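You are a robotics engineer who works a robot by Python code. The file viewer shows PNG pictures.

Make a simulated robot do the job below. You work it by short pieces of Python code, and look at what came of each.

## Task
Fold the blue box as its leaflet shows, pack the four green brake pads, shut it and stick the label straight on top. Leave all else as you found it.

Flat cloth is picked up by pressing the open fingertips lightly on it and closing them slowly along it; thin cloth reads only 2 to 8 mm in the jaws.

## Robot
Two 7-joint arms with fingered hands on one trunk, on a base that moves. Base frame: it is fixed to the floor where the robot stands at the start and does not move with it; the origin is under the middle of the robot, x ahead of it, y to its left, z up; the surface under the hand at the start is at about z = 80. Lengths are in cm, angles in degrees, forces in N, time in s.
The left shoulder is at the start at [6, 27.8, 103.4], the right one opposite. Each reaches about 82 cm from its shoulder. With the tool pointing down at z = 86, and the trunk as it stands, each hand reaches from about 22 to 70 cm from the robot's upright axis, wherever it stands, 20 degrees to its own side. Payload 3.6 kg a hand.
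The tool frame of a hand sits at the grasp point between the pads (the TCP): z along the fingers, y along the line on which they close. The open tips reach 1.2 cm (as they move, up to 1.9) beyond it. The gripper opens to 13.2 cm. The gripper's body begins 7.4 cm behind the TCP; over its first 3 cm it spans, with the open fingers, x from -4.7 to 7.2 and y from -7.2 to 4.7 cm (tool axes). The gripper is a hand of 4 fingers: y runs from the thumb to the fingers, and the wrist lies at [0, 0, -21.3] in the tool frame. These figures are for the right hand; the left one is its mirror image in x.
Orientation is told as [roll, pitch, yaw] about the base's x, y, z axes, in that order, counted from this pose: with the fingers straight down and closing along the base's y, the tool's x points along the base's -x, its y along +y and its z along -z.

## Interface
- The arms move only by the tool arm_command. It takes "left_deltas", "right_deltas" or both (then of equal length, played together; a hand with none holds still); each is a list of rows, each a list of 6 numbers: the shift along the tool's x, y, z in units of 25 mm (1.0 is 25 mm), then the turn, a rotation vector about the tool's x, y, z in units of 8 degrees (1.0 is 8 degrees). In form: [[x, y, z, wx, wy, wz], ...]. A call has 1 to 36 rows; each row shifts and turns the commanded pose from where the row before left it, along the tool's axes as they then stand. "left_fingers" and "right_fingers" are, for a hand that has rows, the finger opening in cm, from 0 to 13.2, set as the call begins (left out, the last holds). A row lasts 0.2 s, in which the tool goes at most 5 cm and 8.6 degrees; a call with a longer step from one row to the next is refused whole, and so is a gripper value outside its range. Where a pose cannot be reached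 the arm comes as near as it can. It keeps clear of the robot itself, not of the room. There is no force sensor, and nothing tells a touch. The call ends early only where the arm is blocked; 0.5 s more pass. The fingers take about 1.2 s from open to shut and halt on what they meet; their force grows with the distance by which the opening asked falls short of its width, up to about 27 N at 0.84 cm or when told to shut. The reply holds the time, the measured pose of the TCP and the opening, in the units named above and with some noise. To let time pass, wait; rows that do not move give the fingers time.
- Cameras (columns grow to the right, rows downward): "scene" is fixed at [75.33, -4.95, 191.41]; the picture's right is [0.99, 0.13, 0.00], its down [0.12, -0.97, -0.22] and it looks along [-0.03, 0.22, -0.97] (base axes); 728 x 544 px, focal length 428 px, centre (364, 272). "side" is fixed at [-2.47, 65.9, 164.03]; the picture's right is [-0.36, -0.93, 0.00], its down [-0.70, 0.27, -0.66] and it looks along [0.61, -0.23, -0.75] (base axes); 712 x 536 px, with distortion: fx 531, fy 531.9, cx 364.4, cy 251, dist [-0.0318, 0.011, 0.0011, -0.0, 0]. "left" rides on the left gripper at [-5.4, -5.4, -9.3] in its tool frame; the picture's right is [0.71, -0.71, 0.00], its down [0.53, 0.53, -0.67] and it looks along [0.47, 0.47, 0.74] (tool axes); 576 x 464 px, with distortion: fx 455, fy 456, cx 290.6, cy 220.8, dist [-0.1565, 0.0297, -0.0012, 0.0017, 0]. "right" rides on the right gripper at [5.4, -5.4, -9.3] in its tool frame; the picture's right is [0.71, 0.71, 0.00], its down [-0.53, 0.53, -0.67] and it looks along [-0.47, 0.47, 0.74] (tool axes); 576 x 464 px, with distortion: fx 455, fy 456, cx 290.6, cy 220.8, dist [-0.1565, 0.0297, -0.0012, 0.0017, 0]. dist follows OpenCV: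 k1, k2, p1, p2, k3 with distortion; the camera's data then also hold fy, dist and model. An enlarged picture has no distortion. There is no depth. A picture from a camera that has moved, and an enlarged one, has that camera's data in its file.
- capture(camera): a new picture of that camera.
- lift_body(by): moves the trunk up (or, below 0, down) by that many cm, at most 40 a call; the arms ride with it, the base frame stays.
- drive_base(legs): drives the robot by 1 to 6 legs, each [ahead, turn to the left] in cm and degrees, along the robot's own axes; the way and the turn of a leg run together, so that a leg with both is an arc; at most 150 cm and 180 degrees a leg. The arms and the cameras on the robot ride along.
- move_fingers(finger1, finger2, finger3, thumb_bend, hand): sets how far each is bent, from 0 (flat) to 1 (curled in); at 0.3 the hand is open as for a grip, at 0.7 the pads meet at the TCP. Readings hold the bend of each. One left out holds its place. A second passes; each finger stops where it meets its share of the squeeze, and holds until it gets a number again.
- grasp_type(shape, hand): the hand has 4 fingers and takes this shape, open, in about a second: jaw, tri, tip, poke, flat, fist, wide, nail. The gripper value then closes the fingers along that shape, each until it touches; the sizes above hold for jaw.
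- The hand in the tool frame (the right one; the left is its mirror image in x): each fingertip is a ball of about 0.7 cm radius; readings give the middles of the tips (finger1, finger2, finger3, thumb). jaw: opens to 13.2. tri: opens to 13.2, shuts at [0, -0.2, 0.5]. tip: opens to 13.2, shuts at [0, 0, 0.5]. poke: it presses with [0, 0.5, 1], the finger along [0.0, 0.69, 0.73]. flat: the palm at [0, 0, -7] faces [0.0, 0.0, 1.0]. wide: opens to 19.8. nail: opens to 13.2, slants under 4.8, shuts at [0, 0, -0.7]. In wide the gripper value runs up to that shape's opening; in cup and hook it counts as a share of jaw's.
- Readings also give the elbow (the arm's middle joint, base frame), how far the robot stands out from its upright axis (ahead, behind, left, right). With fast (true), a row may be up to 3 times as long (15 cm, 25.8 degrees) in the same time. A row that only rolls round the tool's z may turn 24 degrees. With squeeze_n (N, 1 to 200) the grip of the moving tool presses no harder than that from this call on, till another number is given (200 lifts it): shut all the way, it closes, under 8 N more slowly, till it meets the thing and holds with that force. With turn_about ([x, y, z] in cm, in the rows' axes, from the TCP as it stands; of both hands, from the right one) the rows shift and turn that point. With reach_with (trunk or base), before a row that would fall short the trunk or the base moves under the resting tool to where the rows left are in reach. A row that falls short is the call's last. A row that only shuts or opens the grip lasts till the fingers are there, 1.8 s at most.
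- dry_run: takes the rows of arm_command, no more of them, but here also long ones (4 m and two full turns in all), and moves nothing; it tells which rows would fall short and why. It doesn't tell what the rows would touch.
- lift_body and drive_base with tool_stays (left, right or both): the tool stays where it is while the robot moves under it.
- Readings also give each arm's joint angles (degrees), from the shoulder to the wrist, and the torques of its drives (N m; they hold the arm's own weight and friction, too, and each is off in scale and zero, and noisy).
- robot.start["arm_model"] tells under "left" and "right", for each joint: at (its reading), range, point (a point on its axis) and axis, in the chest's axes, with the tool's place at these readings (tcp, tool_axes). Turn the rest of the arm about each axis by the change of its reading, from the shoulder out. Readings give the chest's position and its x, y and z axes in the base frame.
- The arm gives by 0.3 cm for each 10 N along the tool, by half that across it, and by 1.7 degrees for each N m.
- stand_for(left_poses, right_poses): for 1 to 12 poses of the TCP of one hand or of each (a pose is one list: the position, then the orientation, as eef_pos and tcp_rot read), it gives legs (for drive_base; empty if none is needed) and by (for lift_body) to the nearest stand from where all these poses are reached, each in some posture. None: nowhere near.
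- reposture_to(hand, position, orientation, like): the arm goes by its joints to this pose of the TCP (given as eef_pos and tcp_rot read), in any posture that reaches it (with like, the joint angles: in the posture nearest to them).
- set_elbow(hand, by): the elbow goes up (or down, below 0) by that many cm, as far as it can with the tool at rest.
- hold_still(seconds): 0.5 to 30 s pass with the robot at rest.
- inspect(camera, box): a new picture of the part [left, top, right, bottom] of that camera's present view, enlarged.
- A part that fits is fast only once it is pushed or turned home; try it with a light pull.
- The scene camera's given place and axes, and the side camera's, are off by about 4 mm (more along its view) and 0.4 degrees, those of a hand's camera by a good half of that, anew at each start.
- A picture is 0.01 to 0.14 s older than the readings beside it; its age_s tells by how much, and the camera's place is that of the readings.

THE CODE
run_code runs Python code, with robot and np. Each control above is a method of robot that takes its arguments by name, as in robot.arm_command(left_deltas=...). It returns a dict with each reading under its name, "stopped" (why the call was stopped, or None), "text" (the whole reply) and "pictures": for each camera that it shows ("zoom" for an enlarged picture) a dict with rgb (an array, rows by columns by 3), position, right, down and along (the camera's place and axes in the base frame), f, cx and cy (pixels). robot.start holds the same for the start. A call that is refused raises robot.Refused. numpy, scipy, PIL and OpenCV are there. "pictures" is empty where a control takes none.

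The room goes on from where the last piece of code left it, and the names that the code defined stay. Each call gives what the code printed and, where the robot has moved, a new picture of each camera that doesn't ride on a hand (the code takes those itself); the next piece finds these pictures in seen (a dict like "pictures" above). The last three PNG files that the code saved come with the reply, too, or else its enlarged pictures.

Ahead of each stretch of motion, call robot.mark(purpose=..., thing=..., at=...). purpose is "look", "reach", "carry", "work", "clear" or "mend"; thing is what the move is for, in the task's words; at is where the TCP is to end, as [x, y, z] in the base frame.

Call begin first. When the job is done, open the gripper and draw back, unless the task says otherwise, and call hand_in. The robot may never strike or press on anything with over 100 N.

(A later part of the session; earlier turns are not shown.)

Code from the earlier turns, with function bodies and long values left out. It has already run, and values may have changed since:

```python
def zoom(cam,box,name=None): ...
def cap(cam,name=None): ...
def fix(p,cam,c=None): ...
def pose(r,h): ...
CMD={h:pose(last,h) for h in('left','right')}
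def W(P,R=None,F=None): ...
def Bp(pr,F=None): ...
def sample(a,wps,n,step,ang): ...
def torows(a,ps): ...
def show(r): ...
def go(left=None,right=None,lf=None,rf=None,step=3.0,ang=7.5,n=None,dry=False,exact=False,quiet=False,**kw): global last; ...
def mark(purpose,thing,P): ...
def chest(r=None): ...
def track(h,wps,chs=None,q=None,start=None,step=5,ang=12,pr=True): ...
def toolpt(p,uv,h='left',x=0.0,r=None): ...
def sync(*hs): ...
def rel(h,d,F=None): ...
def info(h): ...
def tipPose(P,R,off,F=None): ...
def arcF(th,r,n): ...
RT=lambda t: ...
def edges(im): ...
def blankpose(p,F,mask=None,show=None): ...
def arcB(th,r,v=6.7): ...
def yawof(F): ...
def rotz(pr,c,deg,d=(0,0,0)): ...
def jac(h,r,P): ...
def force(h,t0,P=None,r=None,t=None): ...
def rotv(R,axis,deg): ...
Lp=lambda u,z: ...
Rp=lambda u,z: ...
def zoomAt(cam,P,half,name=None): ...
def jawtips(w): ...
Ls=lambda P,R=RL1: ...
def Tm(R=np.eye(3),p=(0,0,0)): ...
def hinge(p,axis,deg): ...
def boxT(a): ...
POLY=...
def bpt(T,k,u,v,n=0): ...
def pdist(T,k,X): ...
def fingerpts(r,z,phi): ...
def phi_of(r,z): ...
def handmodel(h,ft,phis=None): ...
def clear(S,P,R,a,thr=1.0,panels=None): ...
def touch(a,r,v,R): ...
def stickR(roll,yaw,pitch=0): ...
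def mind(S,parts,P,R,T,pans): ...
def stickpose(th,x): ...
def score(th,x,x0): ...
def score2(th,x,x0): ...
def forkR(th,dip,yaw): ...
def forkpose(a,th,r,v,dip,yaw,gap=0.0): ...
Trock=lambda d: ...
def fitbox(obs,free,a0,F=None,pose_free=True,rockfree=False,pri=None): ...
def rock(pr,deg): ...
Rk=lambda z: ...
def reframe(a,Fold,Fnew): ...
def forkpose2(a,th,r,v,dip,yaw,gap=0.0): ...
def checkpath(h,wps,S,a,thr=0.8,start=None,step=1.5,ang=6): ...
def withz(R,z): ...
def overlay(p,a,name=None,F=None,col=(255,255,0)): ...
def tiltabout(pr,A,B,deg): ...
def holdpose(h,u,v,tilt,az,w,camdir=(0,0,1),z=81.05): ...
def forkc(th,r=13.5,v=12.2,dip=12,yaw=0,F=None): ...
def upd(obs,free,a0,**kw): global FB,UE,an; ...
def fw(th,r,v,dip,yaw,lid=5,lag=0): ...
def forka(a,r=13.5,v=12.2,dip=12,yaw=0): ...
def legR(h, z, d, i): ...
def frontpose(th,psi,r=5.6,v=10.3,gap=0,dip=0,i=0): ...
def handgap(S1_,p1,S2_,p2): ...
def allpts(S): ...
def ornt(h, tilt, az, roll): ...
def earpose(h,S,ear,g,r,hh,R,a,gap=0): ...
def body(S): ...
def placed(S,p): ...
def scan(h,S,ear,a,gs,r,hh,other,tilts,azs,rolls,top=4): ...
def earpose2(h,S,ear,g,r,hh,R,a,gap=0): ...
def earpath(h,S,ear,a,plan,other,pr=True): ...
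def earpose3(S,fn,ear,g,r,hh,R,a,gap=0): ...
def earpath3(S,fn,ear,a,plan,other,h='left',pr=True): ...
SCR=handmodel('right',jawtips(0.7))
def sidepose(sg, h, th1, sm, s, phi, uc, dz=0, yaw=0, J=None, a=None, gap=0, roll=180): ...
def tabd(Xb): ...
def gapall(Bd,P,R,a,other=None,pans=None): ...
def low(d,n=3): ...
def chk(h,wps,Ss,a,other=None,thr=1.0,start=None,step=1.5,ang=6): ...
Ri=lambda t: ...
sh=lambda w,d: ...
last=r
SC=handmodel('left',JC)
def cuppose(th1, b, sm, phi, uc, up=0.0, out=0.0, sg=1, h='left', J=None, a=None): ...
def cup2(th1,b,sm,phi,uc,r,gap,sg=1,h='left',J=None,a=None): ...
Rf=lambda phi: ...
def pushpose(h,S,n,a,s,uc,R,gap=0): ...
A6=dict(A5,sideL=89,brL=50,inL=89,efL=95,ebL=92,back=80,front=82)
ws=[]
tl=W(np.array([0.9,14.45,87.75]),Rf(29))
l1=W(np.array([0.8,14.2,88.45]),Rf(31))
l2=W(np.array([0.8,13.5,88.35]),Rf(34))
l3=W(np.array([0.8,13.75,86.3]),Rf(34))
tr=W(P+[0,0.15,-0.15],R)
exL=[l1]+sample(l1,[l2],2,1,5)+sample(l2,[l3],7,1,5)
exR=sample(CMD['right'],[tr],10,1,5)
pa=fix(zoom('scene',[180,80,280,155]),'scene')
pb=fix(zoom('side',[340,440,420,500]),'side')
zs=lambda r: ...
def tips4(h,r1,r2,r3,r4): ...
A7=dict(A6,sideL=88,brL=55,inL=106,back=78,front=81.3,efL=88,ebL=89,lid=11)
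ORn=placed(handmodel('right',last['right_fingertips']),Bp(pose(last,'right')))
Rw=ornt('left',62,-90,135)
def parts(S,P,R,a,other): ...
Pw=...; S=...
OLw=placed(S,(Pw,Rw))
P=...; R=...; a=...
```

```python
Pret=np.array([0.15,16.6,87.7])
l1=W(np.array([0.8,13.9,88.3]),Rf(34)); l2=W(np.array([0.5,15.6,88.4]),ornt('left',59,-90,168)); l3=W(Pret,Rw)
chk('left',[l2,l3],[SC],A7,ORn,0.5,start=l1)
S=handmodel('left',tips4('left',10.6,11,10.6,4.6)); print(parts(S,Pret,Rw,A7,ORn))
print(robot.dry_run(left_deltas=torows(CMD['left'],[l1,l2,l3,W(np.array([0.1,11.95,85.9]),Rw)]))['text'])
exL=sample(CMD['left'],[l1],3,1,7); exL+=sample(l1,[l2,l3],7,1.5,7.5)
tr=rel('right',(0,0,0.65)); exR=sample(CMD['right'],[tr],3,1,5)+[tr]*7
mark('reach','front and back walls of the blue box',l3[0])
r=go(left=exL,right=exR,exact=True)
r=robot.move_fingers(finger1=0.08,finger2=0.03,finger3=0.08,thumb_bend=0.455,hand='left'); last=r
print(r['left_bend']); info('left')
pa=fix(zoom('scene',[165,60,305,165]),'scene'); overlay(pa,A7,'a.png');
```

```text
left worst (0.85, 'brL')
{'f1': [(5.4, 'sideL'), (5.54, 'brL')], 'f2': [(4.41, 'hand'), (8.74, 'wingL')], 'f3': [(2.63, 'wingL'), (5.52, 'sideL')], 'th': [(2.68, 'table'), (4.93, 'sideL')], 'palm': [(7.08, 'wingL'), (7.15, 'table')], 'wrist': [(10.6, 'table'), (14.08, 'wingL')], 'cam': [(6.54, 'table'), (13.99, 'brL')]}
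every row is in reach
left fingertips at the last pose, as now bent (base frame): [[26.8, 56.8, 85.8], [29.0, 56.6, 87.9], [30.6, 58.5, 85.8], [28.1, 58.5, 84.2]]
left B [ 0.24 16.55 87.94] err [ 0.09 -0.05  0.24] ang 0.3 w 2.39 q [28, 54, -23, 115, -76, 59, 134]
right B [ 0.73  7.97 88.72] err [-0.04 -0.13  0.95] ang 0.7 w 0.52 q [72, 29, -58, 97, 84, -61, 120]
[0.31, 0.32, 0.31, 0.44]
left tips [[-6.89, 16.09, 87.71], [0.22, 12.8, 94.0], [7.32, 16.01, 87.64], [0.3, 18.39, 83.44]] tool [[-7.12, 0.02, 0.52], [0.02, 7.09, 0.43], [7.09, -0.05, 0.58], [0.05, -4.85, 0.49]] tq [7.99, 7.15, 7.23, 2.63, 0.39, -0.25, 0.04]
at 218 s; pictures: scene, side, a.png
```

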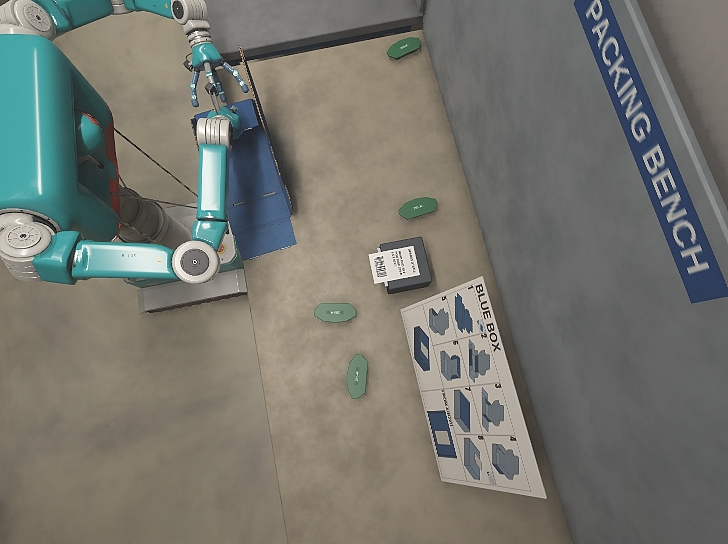

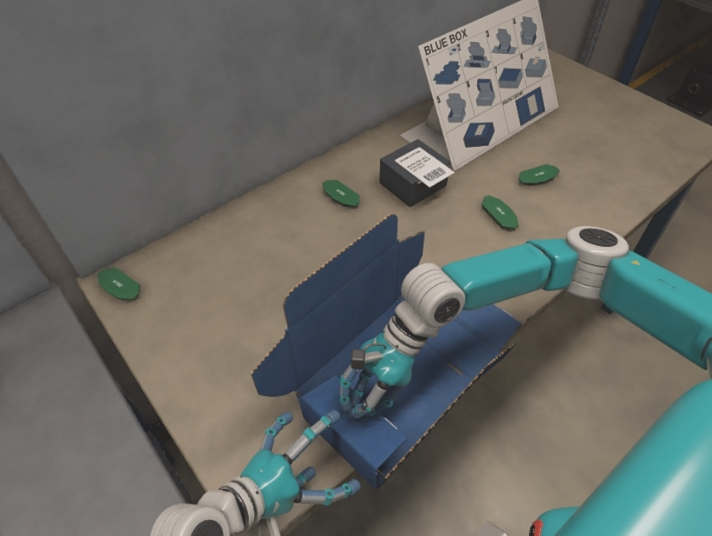

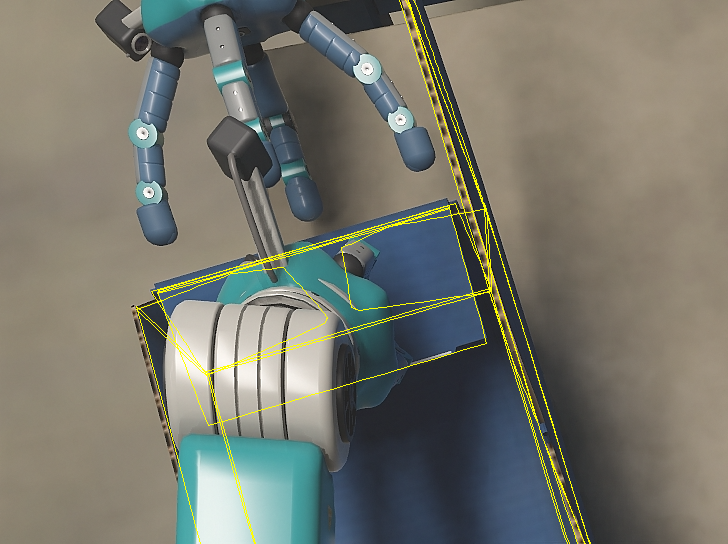

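```python
print(last['text'][:900]); pl=cap('left','l.png'); pb=fix(zoom('side',[180,380,440,536],'b.png'),'side')
```

```text
time: 217.6
left_eef_pos: [26.49, 62.35, 87.95]
left_tcp_rot: [61.8, 0.1, -154.9]
left_gripper_width: 7.05
left_shape: fingers
left_bend: [0.31, 0.32, 0.31, 0.44]
left_fingertips: [[-7.12, 0.02, 0.52], [0.02, 7.09, 0.43], [7.09, -0.05, 0.58], [0.05, -4.85, 0.49]]
left_joint angles: [28.0, 54.2, -23.0, 114.7, -75.8, 58.8, 133.5]
left_joint torques: [7.99, 7.15, 7.23, 2.63, 0.39, -0.25, 0.04]
left_elbow: [-7.99, 88.53, 91.75]
right_eef_pos: [30.59, 54.79, 88.69]
right_tcp_rot: [-31.7, 28.3, -123.7]
right_gripper_width: 0.51
right_shape: jaw
right_bend: [0.68, 0.67, 0.67, 0.69]
right_fingertips: [[1.01, 0.02, 0.52], [-0.02, 1.13, 0.61], [-1.06, 0.04, 0.58], [0.04, -1.02, 0.6]]
right_joint angles: [71.5, 28.6, -57.8, 97.4, 84.0, -61.3, 119.5]
right_joint torques: [5.96, 2.66, -3.35, 1.57, -0.22, -1.4, -0.02]
right_elbow: [35.46, 13.29, 99.58]
trunk travel left (down, up): [-34.9, 32.7]
robot
at 218 s; pictures: l.png, b.png
```

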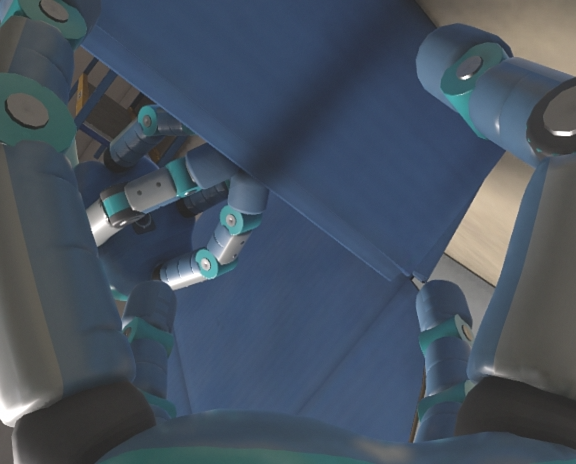

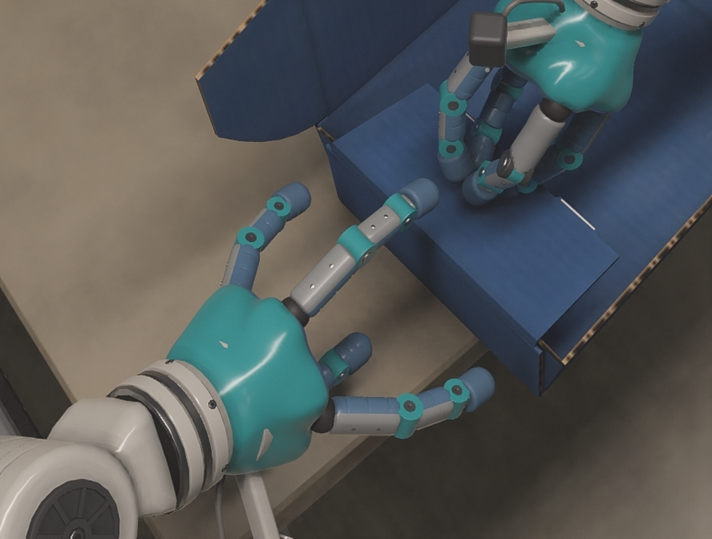

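```python
JD=tips4('left',7.1,3.5,7.1,0.95); SD=handmodel('left',JD)
ORn=placed(handmodel('right',last['right_fingertips']),Bp(pose(last,'right')))
def Rd(az): return ornt('left',70,az,135)
seq=[('f in',(-3.7,13.95,86.1),-76,dict(front=81.3)),('f push',(-1.95,13.95,86.1),-76,dict(front=91)),('f out',(-2.0,16.3,86.5),-82,dict(front=88)),('b out',(3.9,17.0,86.4),-100,dict(front=88)),('b in',(4.1,13.5,86.0),-105,dict(front=88)),('b push',(2.25,13.4,86.0),-105,dict(front=88,back=89))]
for nm,P,az,d in seq:
    P=np.array(P); R=Rd(az); a=dict(A7,**d); print(nm,np.round(P+JD@R.T,2).tolist())
    print('    ',{k:v[:2] for k,v in parts(SD,P,R,a,ORn).items() if v[0][0]<1.3})
wD=[W(np.array(P),Rd(az)) for nm,P,az,d in seq]
print(robot.dry_run(left_deltas=torows(CMD['left'],wD))['text'][:200])
OLw=placed(SD,Bp(wD[-1]))
for b,sm,s,t in((60,110,4.2,40),(70,125,4.4,42),(78,140,4.6,45),(85,160,4.6,50),(90,180,4.6,55)):
    a=dict(A7,sideL=89,brL=b,inL=sm,back=89,front=88); R=ornt('right',t,79,0); P,c=pushpose('right',SCR,'L',a,s,0.8,R,0)
    print(sm,P,c,low(gapall(allpts(SCR),P,R,a,OLw,[k for k in POLY if k not in('inL','efL','ebL')]),3))
```

```text
f in [[-10.48, 11.78, 85.93], [-3.3, 12.33, 89.22], [3.3, 15.21, 85.93], [-3.66, 13.81, 85.04]]
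     {'f1': [(0.53, 'efL'), (0.53, 'front')], 'f2': [(0.36, 'brL'), (0.36, 'inL')], 'th': [(0.37, 'sideL'), (0.61, 'efL')]}
f push [[-8.73, 11.78, 85.93], [-1.55, 12.33, 89.22], [5.05, 15.21, 85.93], [-1.91, 13.81, 85.04]]
     {'f1': [(-0.32, 'sideL'), (-0.18, 'efL')], 'f2': [(0.36, 'brL'), (0.36, 'inL')], 'th': [(0.37, 'sideL'), (0.58, 'efL')]}
f out [[-8.97, 14.85, 86.33], [-1.77, 14.65, 89.62], [5.1, 16.82, 86.33], [-1.98, 16.16, 85.44]]
     {}
b out [[-3.17, 17.77, 86.23], [3.61, 15.36, 89.52], [10.81, 15.3, 86.23], [3.87, 16.86, 85.34]]
     {}
b in [[-2.88, 14.88, 85.83], [3.67, 11.89, 89.12], [10.84, 11.21, 85.83], [4.06, 13.36, 84.94]]
     {'f2': [(0.29, 'inL'), (0.3, 'brL')], 'f3': [(0.54, 'back'), (0.55, 'ebL')], 'th': [(-0.08, 'sideL'), (0.25, 'ebL')]}
b push [[-4.73, 14.78, 85.83], [1.82, 11.79, 89.12], [8.99, 11.11, 85.83], [2.21, 13.26, 84.94]]
     {'f2': [(0.32, 'inL'), (0.33, 'brL')], 'f3': [(-0.12, 'back'), (-0.08, 'ebL')], 'th': [(-0.18, 'sideL'), (0.14, 'ebL')]}
every row is in reach
left fingertips at the last pose, as now bent (base frame): [[22.8, 58.6, 86.0], [30.1, 57.6, 92.6], [36.7, 61.1, 86.0], [29.4, 61.5, 81.5]]
110 [ 0.74  7.37 88.08] 4.7 [(1.11, 'tuck'), (1.53, 'lid'), (2.31, 'hand')]
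125 [ 0.74  7.44 86.64] 5.0 [(1.56, 'tuck'), (1.58, 'lid'), (2.64, 'hand')]
140 [ 0.73  7.85 85.33] 3.8 [(2.07, 'lid'), (2.2, 'tuck'), (2.49, 'brL')]
160 [ 0.73  8.8  84.18] 3.9 [(1.87, 'sideL'), (2.09, 'brL'), (2.31, 'base')]
180 [ 0.72 10.08 83.38] 4.0 [(0.6, 'sideL'), (1.36, 'hand'), (1.46, 'base')]
at 218 s; pictures: scene, side
```

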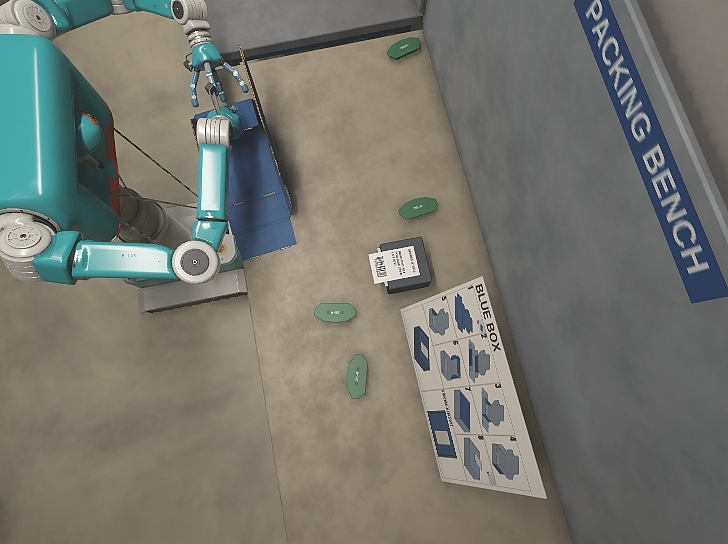

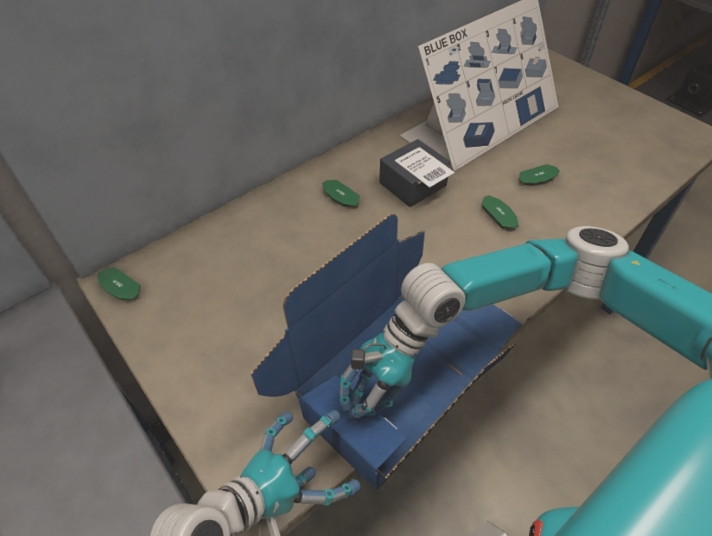

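```python
mark('work','front wall of the blue box',wD[1][0])
r=robot.move_fingers(finger2=0.515,thumb_bend=0.675,hand='left'); last=r; print(r['left_fingertips'])
wf0=W(np.array([-3.8,16.3,86.3]),Rd(-76)); wf1=W(np.array([-3.8,14.25,85.95]),Rd(-73)); wf2=W(np.array([-2.15,14.25,85.95]),Rd(-73))
r=go(left=[wf0,wf1],step=1.3,ang=5,quiet=True); info('left')
r=go(left=[wf2],step=0.45); info('left')
pb=fix(zoom('side',[320,420,430,503]),'side'); overlay(pb,dict(A7,front=88),'b.png');
```

```text
[[-9.35, -0.05, -0.81], [-0.07, 3.95, 0.65], [9.4, -0.01, -0.77], [-0.07, -1.2, 0.44]]
left tips [[-12.88, 12.22, 86.37], [-3.26, 12.53, 89.63], [5.04, 17.73, 86.49], [-3.78, 14.23, 84.91]] tool [[-9.35, -0.05, -0.81], [-0.05, 3.84, 0.49], [9.4, -0.01, -0.77], [-0.07, -1.2, 0.44]] tq [6.0, 6.39, 5.54, 3.68, 0.29, -0.33, 0.04]
left B [-2.27 14.35 86.1 ] err [-0.12  0.1   0.15] ang 0.3 w 8.03 q [14, 51, -24, 129, -102, 39, 154]
right B [ 0.78  7.88 88.59] err [ 0.01 -0.22  0.82] ang 0.4 w 0.54 q [72, 29, -58, 97, 84, -62, 120]
left tips [[-11.43, 12.34, 86.28], [-1.81, 12.63, 89.54], [6.5, 17.81, 86.4], [-2.33, 14.33, 84.82]] tool [[-9.35, -0.05, -0.81], [-0.05, 3.84, 0.49], [9.4, -0.01, -0.77], [-0.07, -1.2, 0.44]] tq [5.73, 6.92, 6.63, 3.69, 0.3, -0.49, 0.03]
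at 222 s; pictures: scene, side, b.png
```

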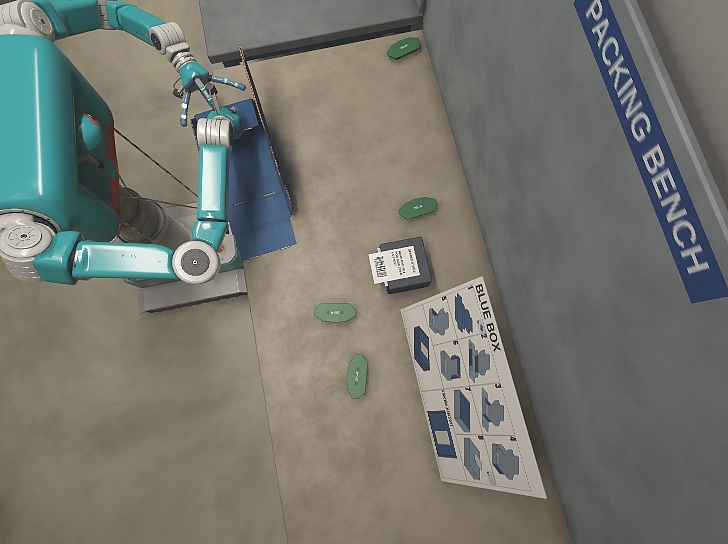

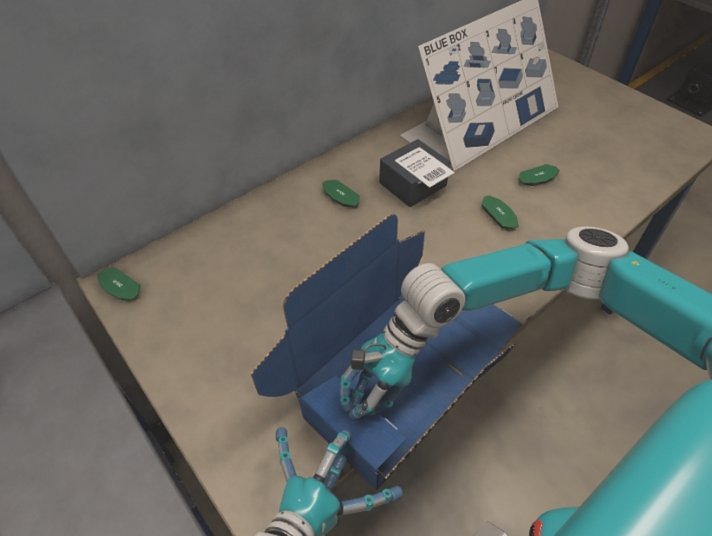

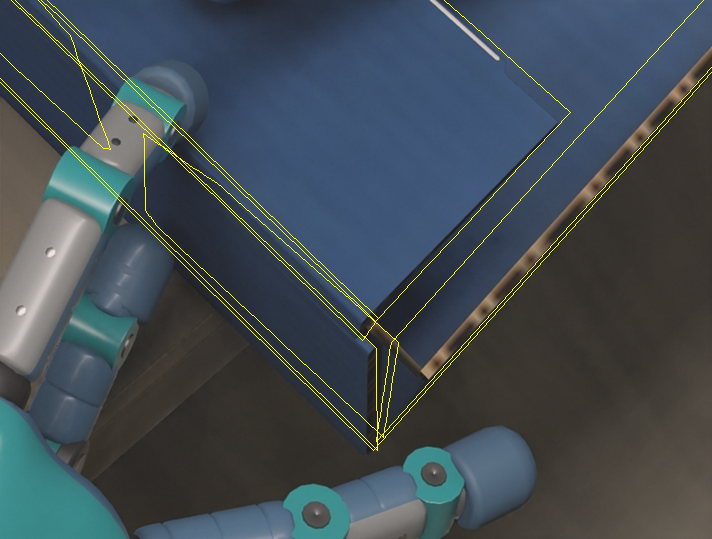

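```python
JD=np.array(last['left_fingertips']); SD=handmodel('left',JD)
seq=[('f push',(0.2,13.75,86.1),-71,dict(front=90)),('f out',(-0.6,15.0,86.3),-80,dict(front=88)),('mid',(0.6,15.6,86.3),-92,dict(front=88)),('b out',(1.9,15.0,86.1),-102,dict(front=88)),('b in',(1.6,13.55,85.9),-109,dict(front=88)),('b push',(-0.15,13.5,85.9),-109,dict(front=88,back=89))]
for nm,P,az,d in seq:
    P=np.array(P); R=Rd(az); a=dict(A7,**d); print(nm,np.round(P+JD@R.T,2).tolist())
    print('    ',{k:v[:2] for k,v in parts(SD,P,R,a,ORn).items() if v[0][0]<1.3})
wD=[W(np.array(P),Rd(az)) for nm,P,az,d in seq]
print(robot.dry_run(left_deltas=torows(CMD['left'],wD))['text'][:200])
```

```text
f push [[-8.89, 11.44, 86.33], [0.73, 12.06, 89.54], [8.85, 17.5, 86.35], [0.13, 13.72, 84.82]]
     {'f1': [(-0.73, 'sideL'), (-0.5, 'front')], 'f2': [(0.68, 'brL'), (0.68, 'inL')], 'th': [(0.31, 'sideL'), (0.62, 'efL')]}
f out [[-9.94, 14.14, 86.53], [-0.34, 13.24, 89.74], [8.53, 17.35, 86.55], [-0.67, 14.98, 85.02]]
     {'f2': [(1.17, 'brL'), (1.17, 'inL')]}
mid [[-8.72, 16.7, 86.53], [0.49, 13.83, 89.74], [10.02, 16.0, 86.55], [0.53, 15.6, 85.02]]
     {}
b out [[-7.08, 17.71, 86.33], [1.48, 13.28, 89.54], [11.25, 13.76, 86.35], [1.83, 15.01, 84.82]]
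     {'f2': [(1.01, 'brL'), (1.01, 'inL')]}
b in [[-6.99, 17.33, 86.13], [0.98, 11.89, 89.34], [10.72, 11.18, 86.15], [1.53, 13.57, 84.62]]
     {'f2': [(0.52, 'brL'), (0.52, 'inL')], 'f3': [(-0.19, 'back'), (-0.18, 'ebL')], 'th': [(0.12, 'sideL'), (0.4, 'ebL')]}
b push [[-8.74, 17.28, 86.13], [-0.77, 11.84, 89.34], [8.97, 11.13, 86.15], [-0.22, 13.52, 84.62]]
     {'f2': [(0.53, 'brL'), (0.53, 'inL')], 'f3': [(-0.78, 'sideL'), (-0.66, 'back')], 'th': [(0.07, 'sideL'), (0.31, 'efL')]}
every row is in reach
left fingertips at the last pose, as now bent (base frame): [[18.0, 59.1, 86.4], [27.6, 57.6, 89.5], [36.7, 61.1, 86.4], [27.4, 59.3, 84.8]]
at 222 s; pictures: scene, side
```

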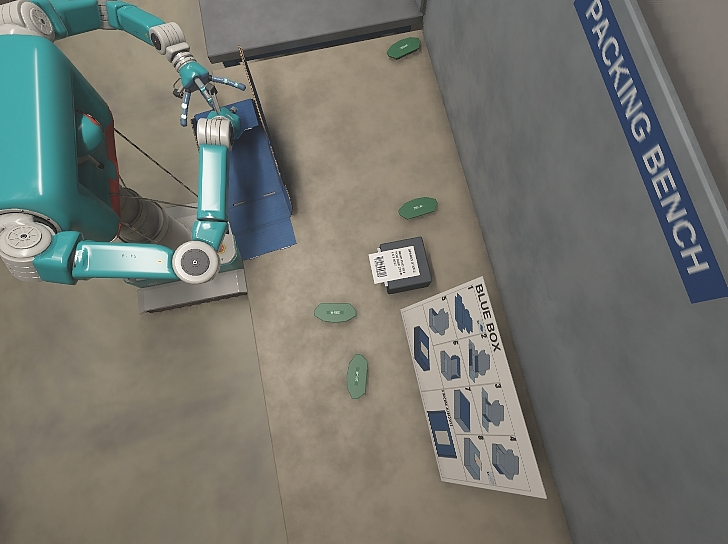

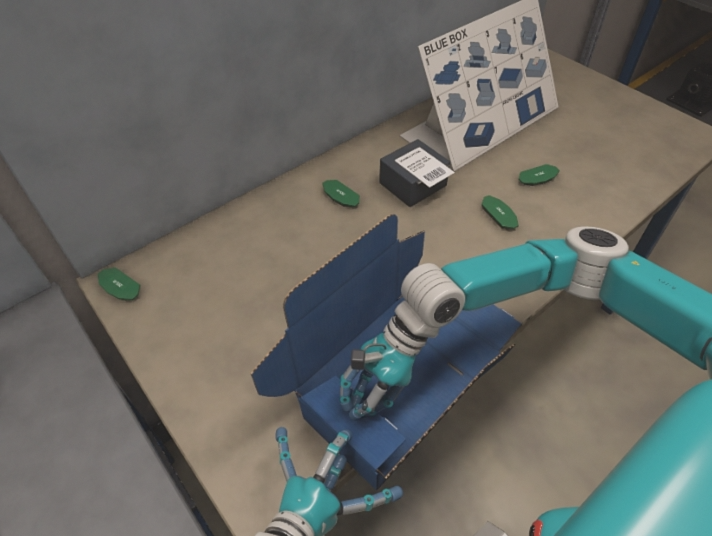

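```python
tgt=W(np.array([0.3,13.95,85.95]),Rd(-73)); mark('work','front wall of the blue box',tgt[0])
r=go(left=[tgt],step=0.6); info('left')
pb=fix(zoom('side',[320,420,430,503]),'side'); overlay(pb,dict(A7,front=88),'b.png');
pa=fix(zoom('scene',[165,80,285,170]),'scene'); overlay(pa,dict(A7,front=88),'a.png');
```

```text
left B [ 0.14 13.82 86.14] err [-0.16 -0.13  0.19] ang 0.4 w 8.13 q [18, 49, -24, 124, -99, 40, 151]
right B [ 0.79  7.87 88.57] err [ 0.03 -0.23  0.8 ] ang 0.4 w 0.52 q [72, 29, -58, 97, 84, -62, 120]
left tips [[-9.25, 11.85, 86.32], [0.59, 12.08, 89.57], [8.92, 17.25, 86.45], [0.08, 13.8, 84.86]] tool [[-9.55, -0.08, -0.88], [-0.05, 3.84, 0.49], [9.4, -0.01, -0.77], [-0.07, -1.2, 0.44]] tq [6.77, 6.54, 6.62, 3.76, 0.18, -0.53, 0.12]
at 223 s; pictures: scene, side, b.png, a.png
```

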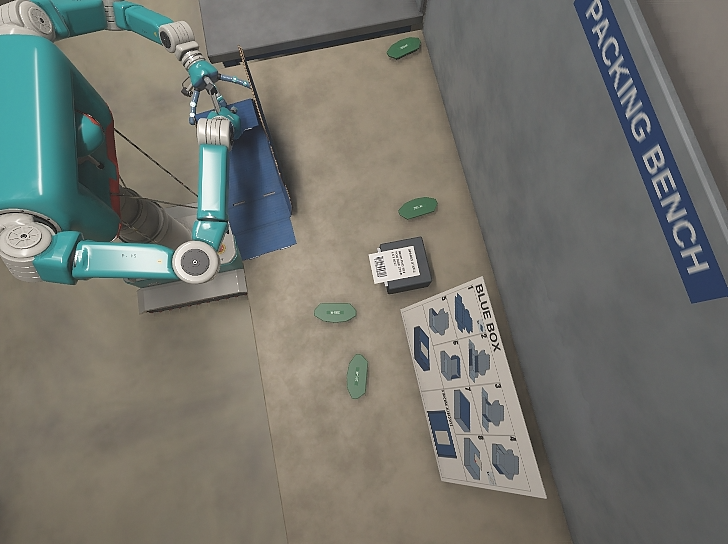

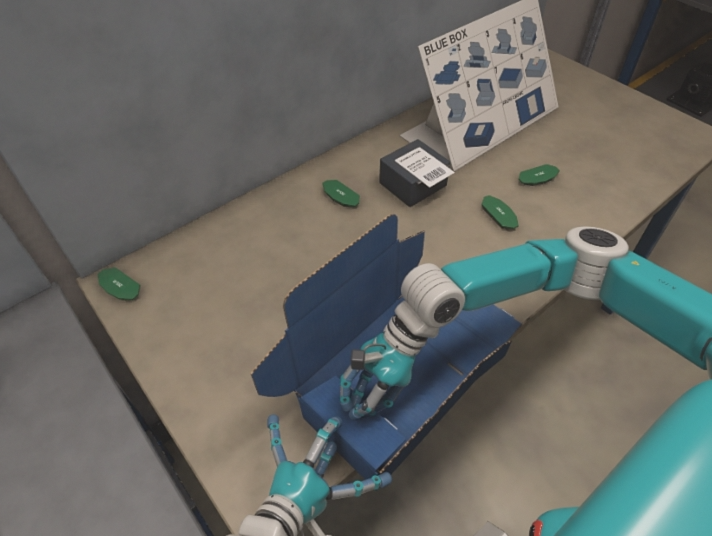

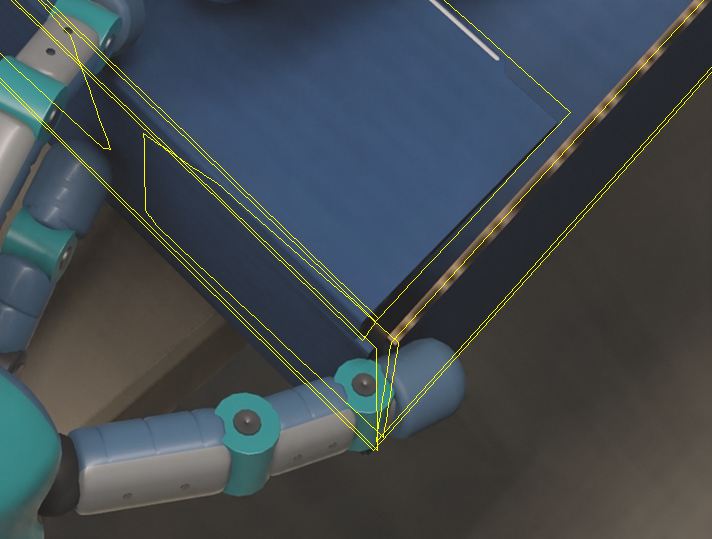

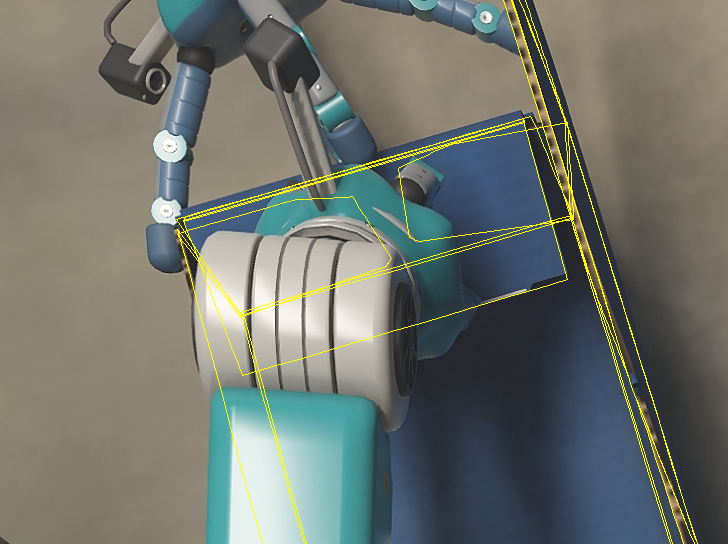

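```python
seq=[((-0.7,14.9,86.1),-79),((0.6,15.6,86.1),-91),((2.1,15.0,85.9),-100),((2.1,13.75,85.75),-106)]
wD=[W(np.array(P),Rd(az)) for P,az in seq]
chk('left',wD,[SD],dict(A7,front=86),ORn,0.35,start=W(np.array([-0.2,14.2,86.1]),Rd(-74)),step=0.7,ang=3)
mark('reach','back wall of the blue box',wD[-1][0])
Pn,Rn_=Bp(CMD['right']); tr=W(Pn,ornt('right',41,79,0))
r=go(left=wD,right=[tr],step=1.2,ang=5); info('left')
pb=fix(zoom('side',[270,360,430,503]),'side'); overlay(pb,dict(A7,front=86),'b.png');
pa=fix(zoom('scene',[180,65,300,155]),'scene'); overlay(pa,dict(A7,front=86),'a.png');
```

```text
10 / 11 [ 2.1  13.75 85.75] [(0.32, 'sideL'), (0.34, 'brL')]
left worst (0.32, 'sideL')
left B [ 2.18 13.7  85.99] err [ 0.08 -0.05  0.24] ang 0.2 w 8.05 q [36, 43, -26, 93, -63, 73, 110]
right B [ 0.75  7.88 88.3 ] err [-0.01 -0.22  0.53] ang 0.6 w 0.52 q [71, 29, -59, 100, 79, -60, 128]
left tips [[-6.72, 17.05, 86.2], [1.63, 12.01, 89.43], [11.42, 11.8, 86.28], [2.16, 13.58, 84.71]] tool [[-9.48, -0.03, -0.79], [-0.05, 3.84, 0.49], [9.4, -0.01, -0.77], [0.0, -1.16, 0.55]] tq [10.22, 6.08, 6.42, 4.55, 0.52, -0.31, 0.11]
at 225 s; pictures: scene, side, b.png, a.png
```

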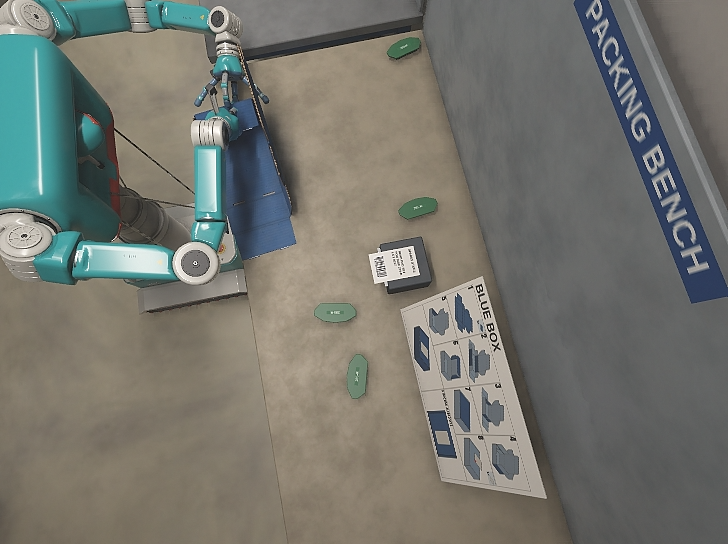

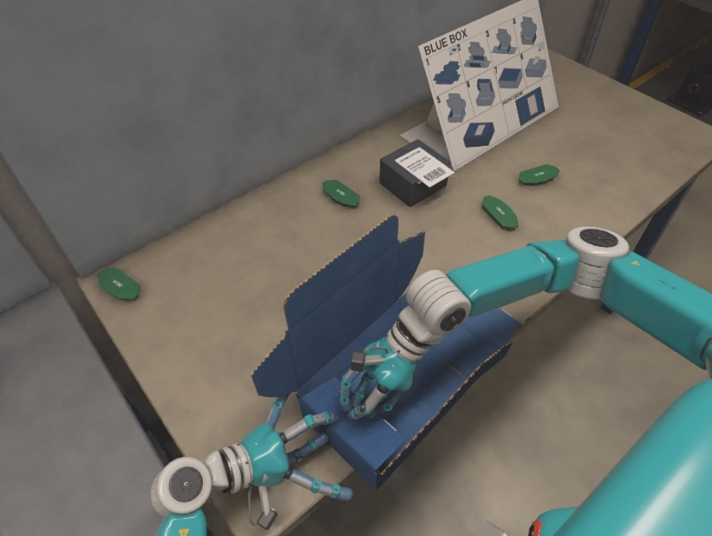

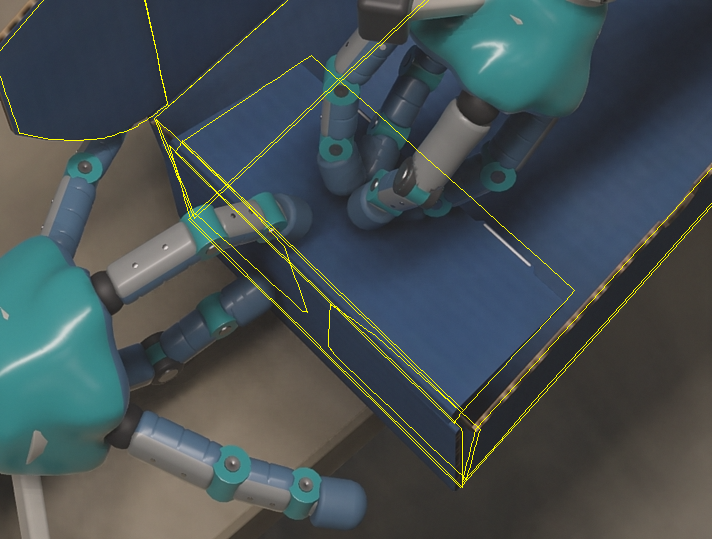

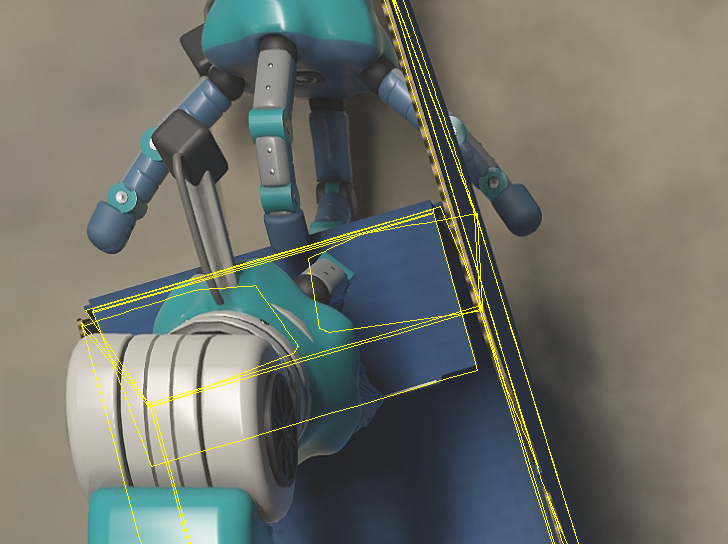

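```python
tl=W(np.array([-0.35,13.75,85.75]),Rd(-106))
a=dict(A7,sideL=87.5,brL=62,inL=120); R=ornt('right',42,79,0); P,c=pushpose('right',SCR,'L',a,4.0,0.8,R,0); tr=W(P+[0,0.15,-0.2],R); print(P)
mark('work','back wall of the blue box',tl[0])
r=go(left=[tl],right=[tr],step=0.35); info('left'); info('right')
a=dict(a,back=88,front=86)
pb=fix(zoom('side',[270,360,430,503]),'side'); overlay(pb,a,'b.png');
pa=fix(zoom('scene',[180,65,300,155]),'scene'); overlay(pa,a,'a.png');
```

```text
[ 0.74  7.85 87.46]
left B [ 0.07 13.89 85.93] err [0.42 0.14 0.18] ang 0.9 w 8.08 q [32, 44, -26, 99, -64, 70, 113]
right B [ 0.57  7.99 88.08] err [-0.16 -0.01  0.82] ang 0.8 w 0.53 q [70, 29, -58, 101, 78, -59, 127]
left tips [[-8.88, 17.1, 86.22], [-0.42, 12.19, 89.37], [9.91, 12.41, 86.28], [-0.02, 13.88, 84.61]] tool [[-9.48, -0.03, -0.79], [-0.05, 3.84, 0.49], [9.88, -0.01, -1.21], [-0.08, -1.23, 0.48]] tq [8.75, 5.09, 3.96, 7.65, 1.2, 1.27, -0.18]
right tips [[1.45, 8.71, 88.17], [1.19, 7.7, 87.25], [-0.03, 7.97, 87.32], [0.07, 9.06, 88.15]] tool [[1.01, 0.02, 0.52], [-0.02, 0.95, 0.5], [-0.85, 0.01, 0.47], [0.04, -1.02, 0.6]] tq [7.03, 3.47, -1.59, 0.36, -0.8, -1.12, -0.09]
at 227 s; pictures: scene, side, b.png, a.png
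```

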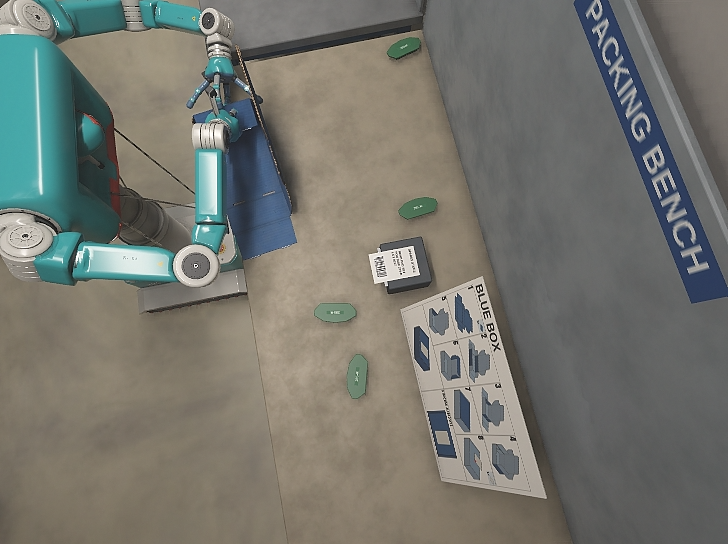

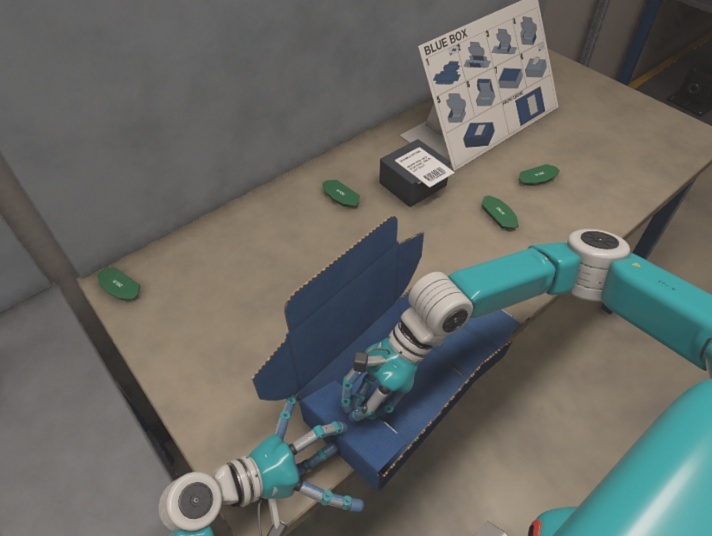

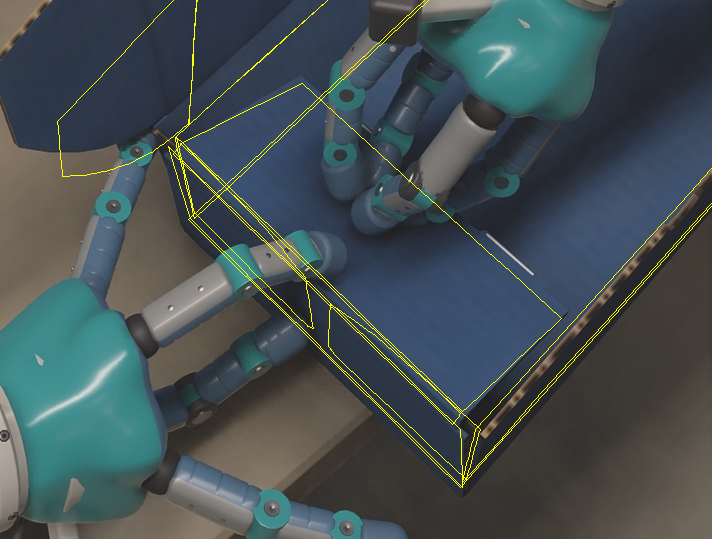

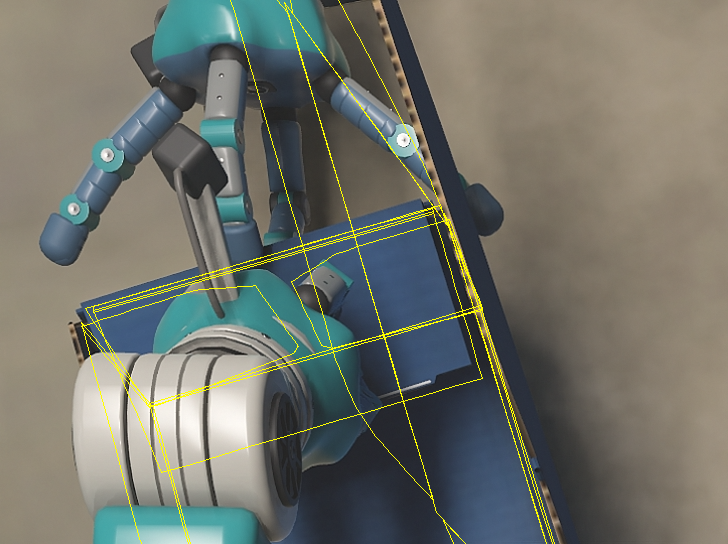

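```python
tl=rel('left',(0,-0.15,-1.35)); tr=rel('right',(0,0,1.5))
exL=sample(CMD['left'],[tl],4,1,5)+[tl]*5; exR=[CMD['right']]*3+sample(CMD['right'],[tr],6,1,5)
mark('work','back wall of the blue box',tl[0])
r=go(left=exL,right=exR,exact=True); info('left'); info('right')
a=dict(a,back=85,front=86,inL=105)
pb=fix(zoom('side',[270,360,430,503]),'side'); overlay(pb,a,'b.png');
pa=fix(zoom('scene',[180,65,300,155]),'scene'); overlay(pa,a,'a.png');
pc=fix(zoom('scene',[205,170,315,270]),'scene'); overlay(pc,a,'c.png');
```

```text
left B [-0.16 13.58 84.84] err [ 0.19 -0.02  0.44] ang 0.4 w 8.09 q [32, 44, -27, 99, -64, 70, 111]
right B [ 0.78  7.93 88.82] err [ 0.04 -0.07  0.06] ang 0.4 w 0.48 q [71, 29, -58, 101, 79, -60, 128]
left tips [[-9.08, 16.9, 85.03], [-0.7, 11.89, 88.37], [8.41, 11.58, 85.0], [-0.18, 13.39, 83.57]] tool [[-9.48, -0.03, -0.79], [-0.04, 3.92, 0.48], [8.79, -0.03, -0.43], [0.03, -1.13, 0.61]] tq [6.91, 5.72, 3.61, 2.34, -0.13, 0.33, 0.06]
right tips [[1.65, 8.64, 88.9], [1.42, 7.5, 88.02], [-0.68, 7.84, 87.14], [0.27, 9.0, 88.87]] tool [[1.01, 0.02, 0.52], [-0.03, 1.04, 0.4], [-1.98, -0.03, 1.01], [0.04, -1.02, 0.6]] tq [11.84, 2.62, 4.37, 3.19, 0.09, 0.58, 0.07]
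at 229 s; pictures: scene, side, b.png, a.png, c.png
```

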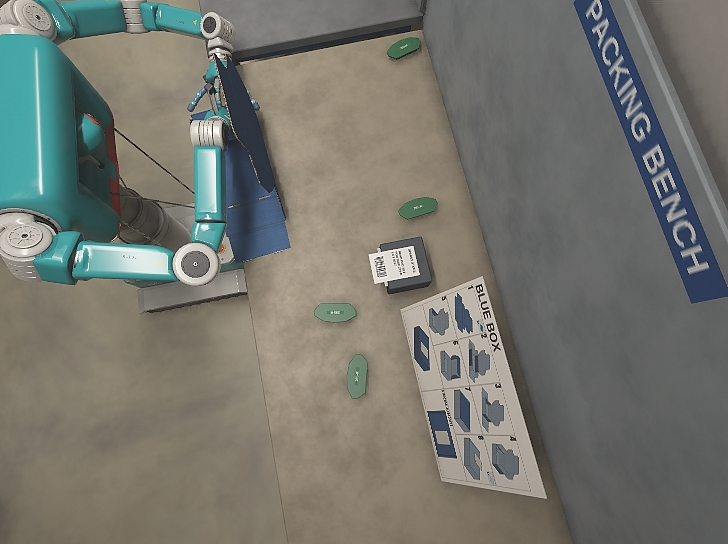

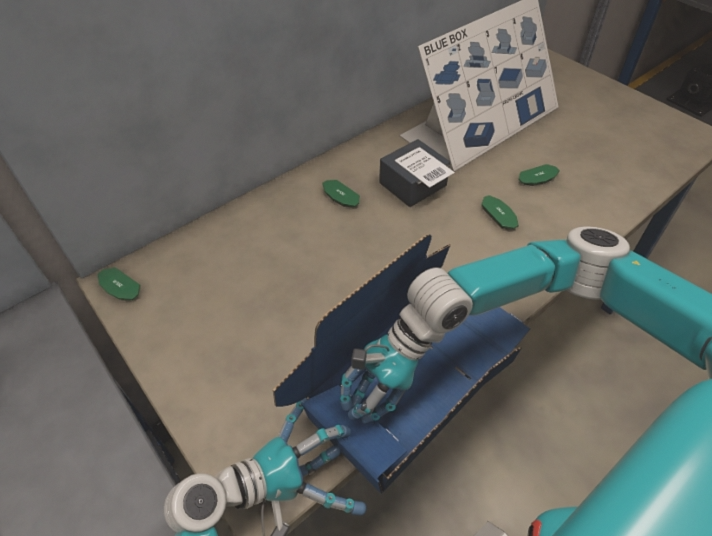

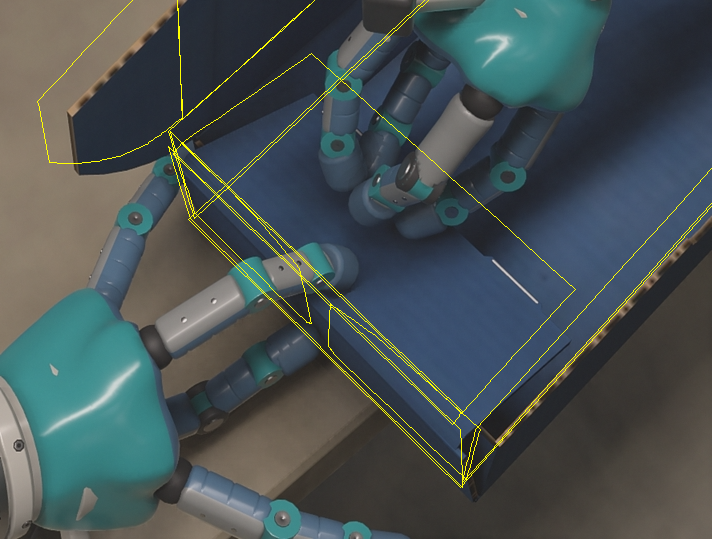

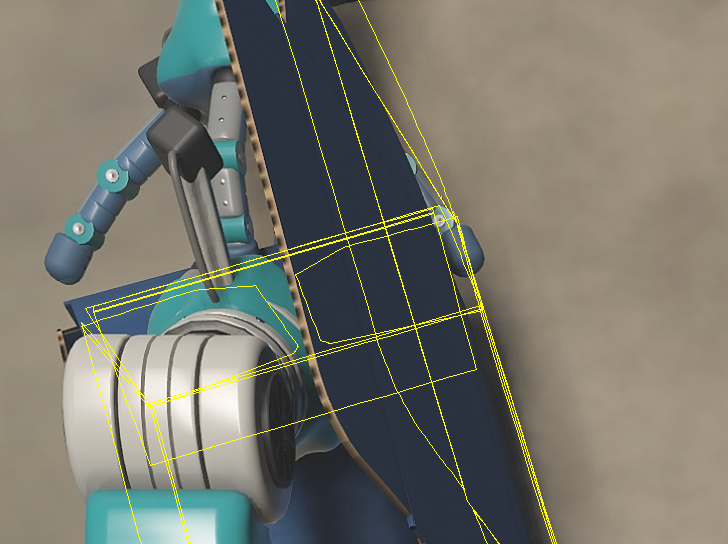

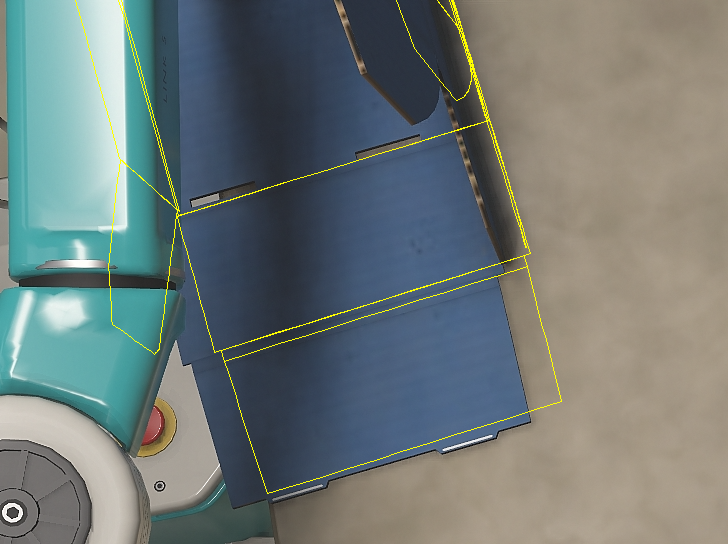

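```python
pb=fix(zoom('side',[330,420,440,503],'b.png'),'side'); pd=fix(zoom('side',[400,280,560,400],'d.png'),'side'); pc=fix(zoom('scene',[205,170,315,270],'c.png'),'scene')
r=robot.capture(camera='left'); print([k for k in r])
```

```text
['stopped', 'text', 'taken', 'pictures']
at 229 s; pictures: b.png, d.png, c.png
```

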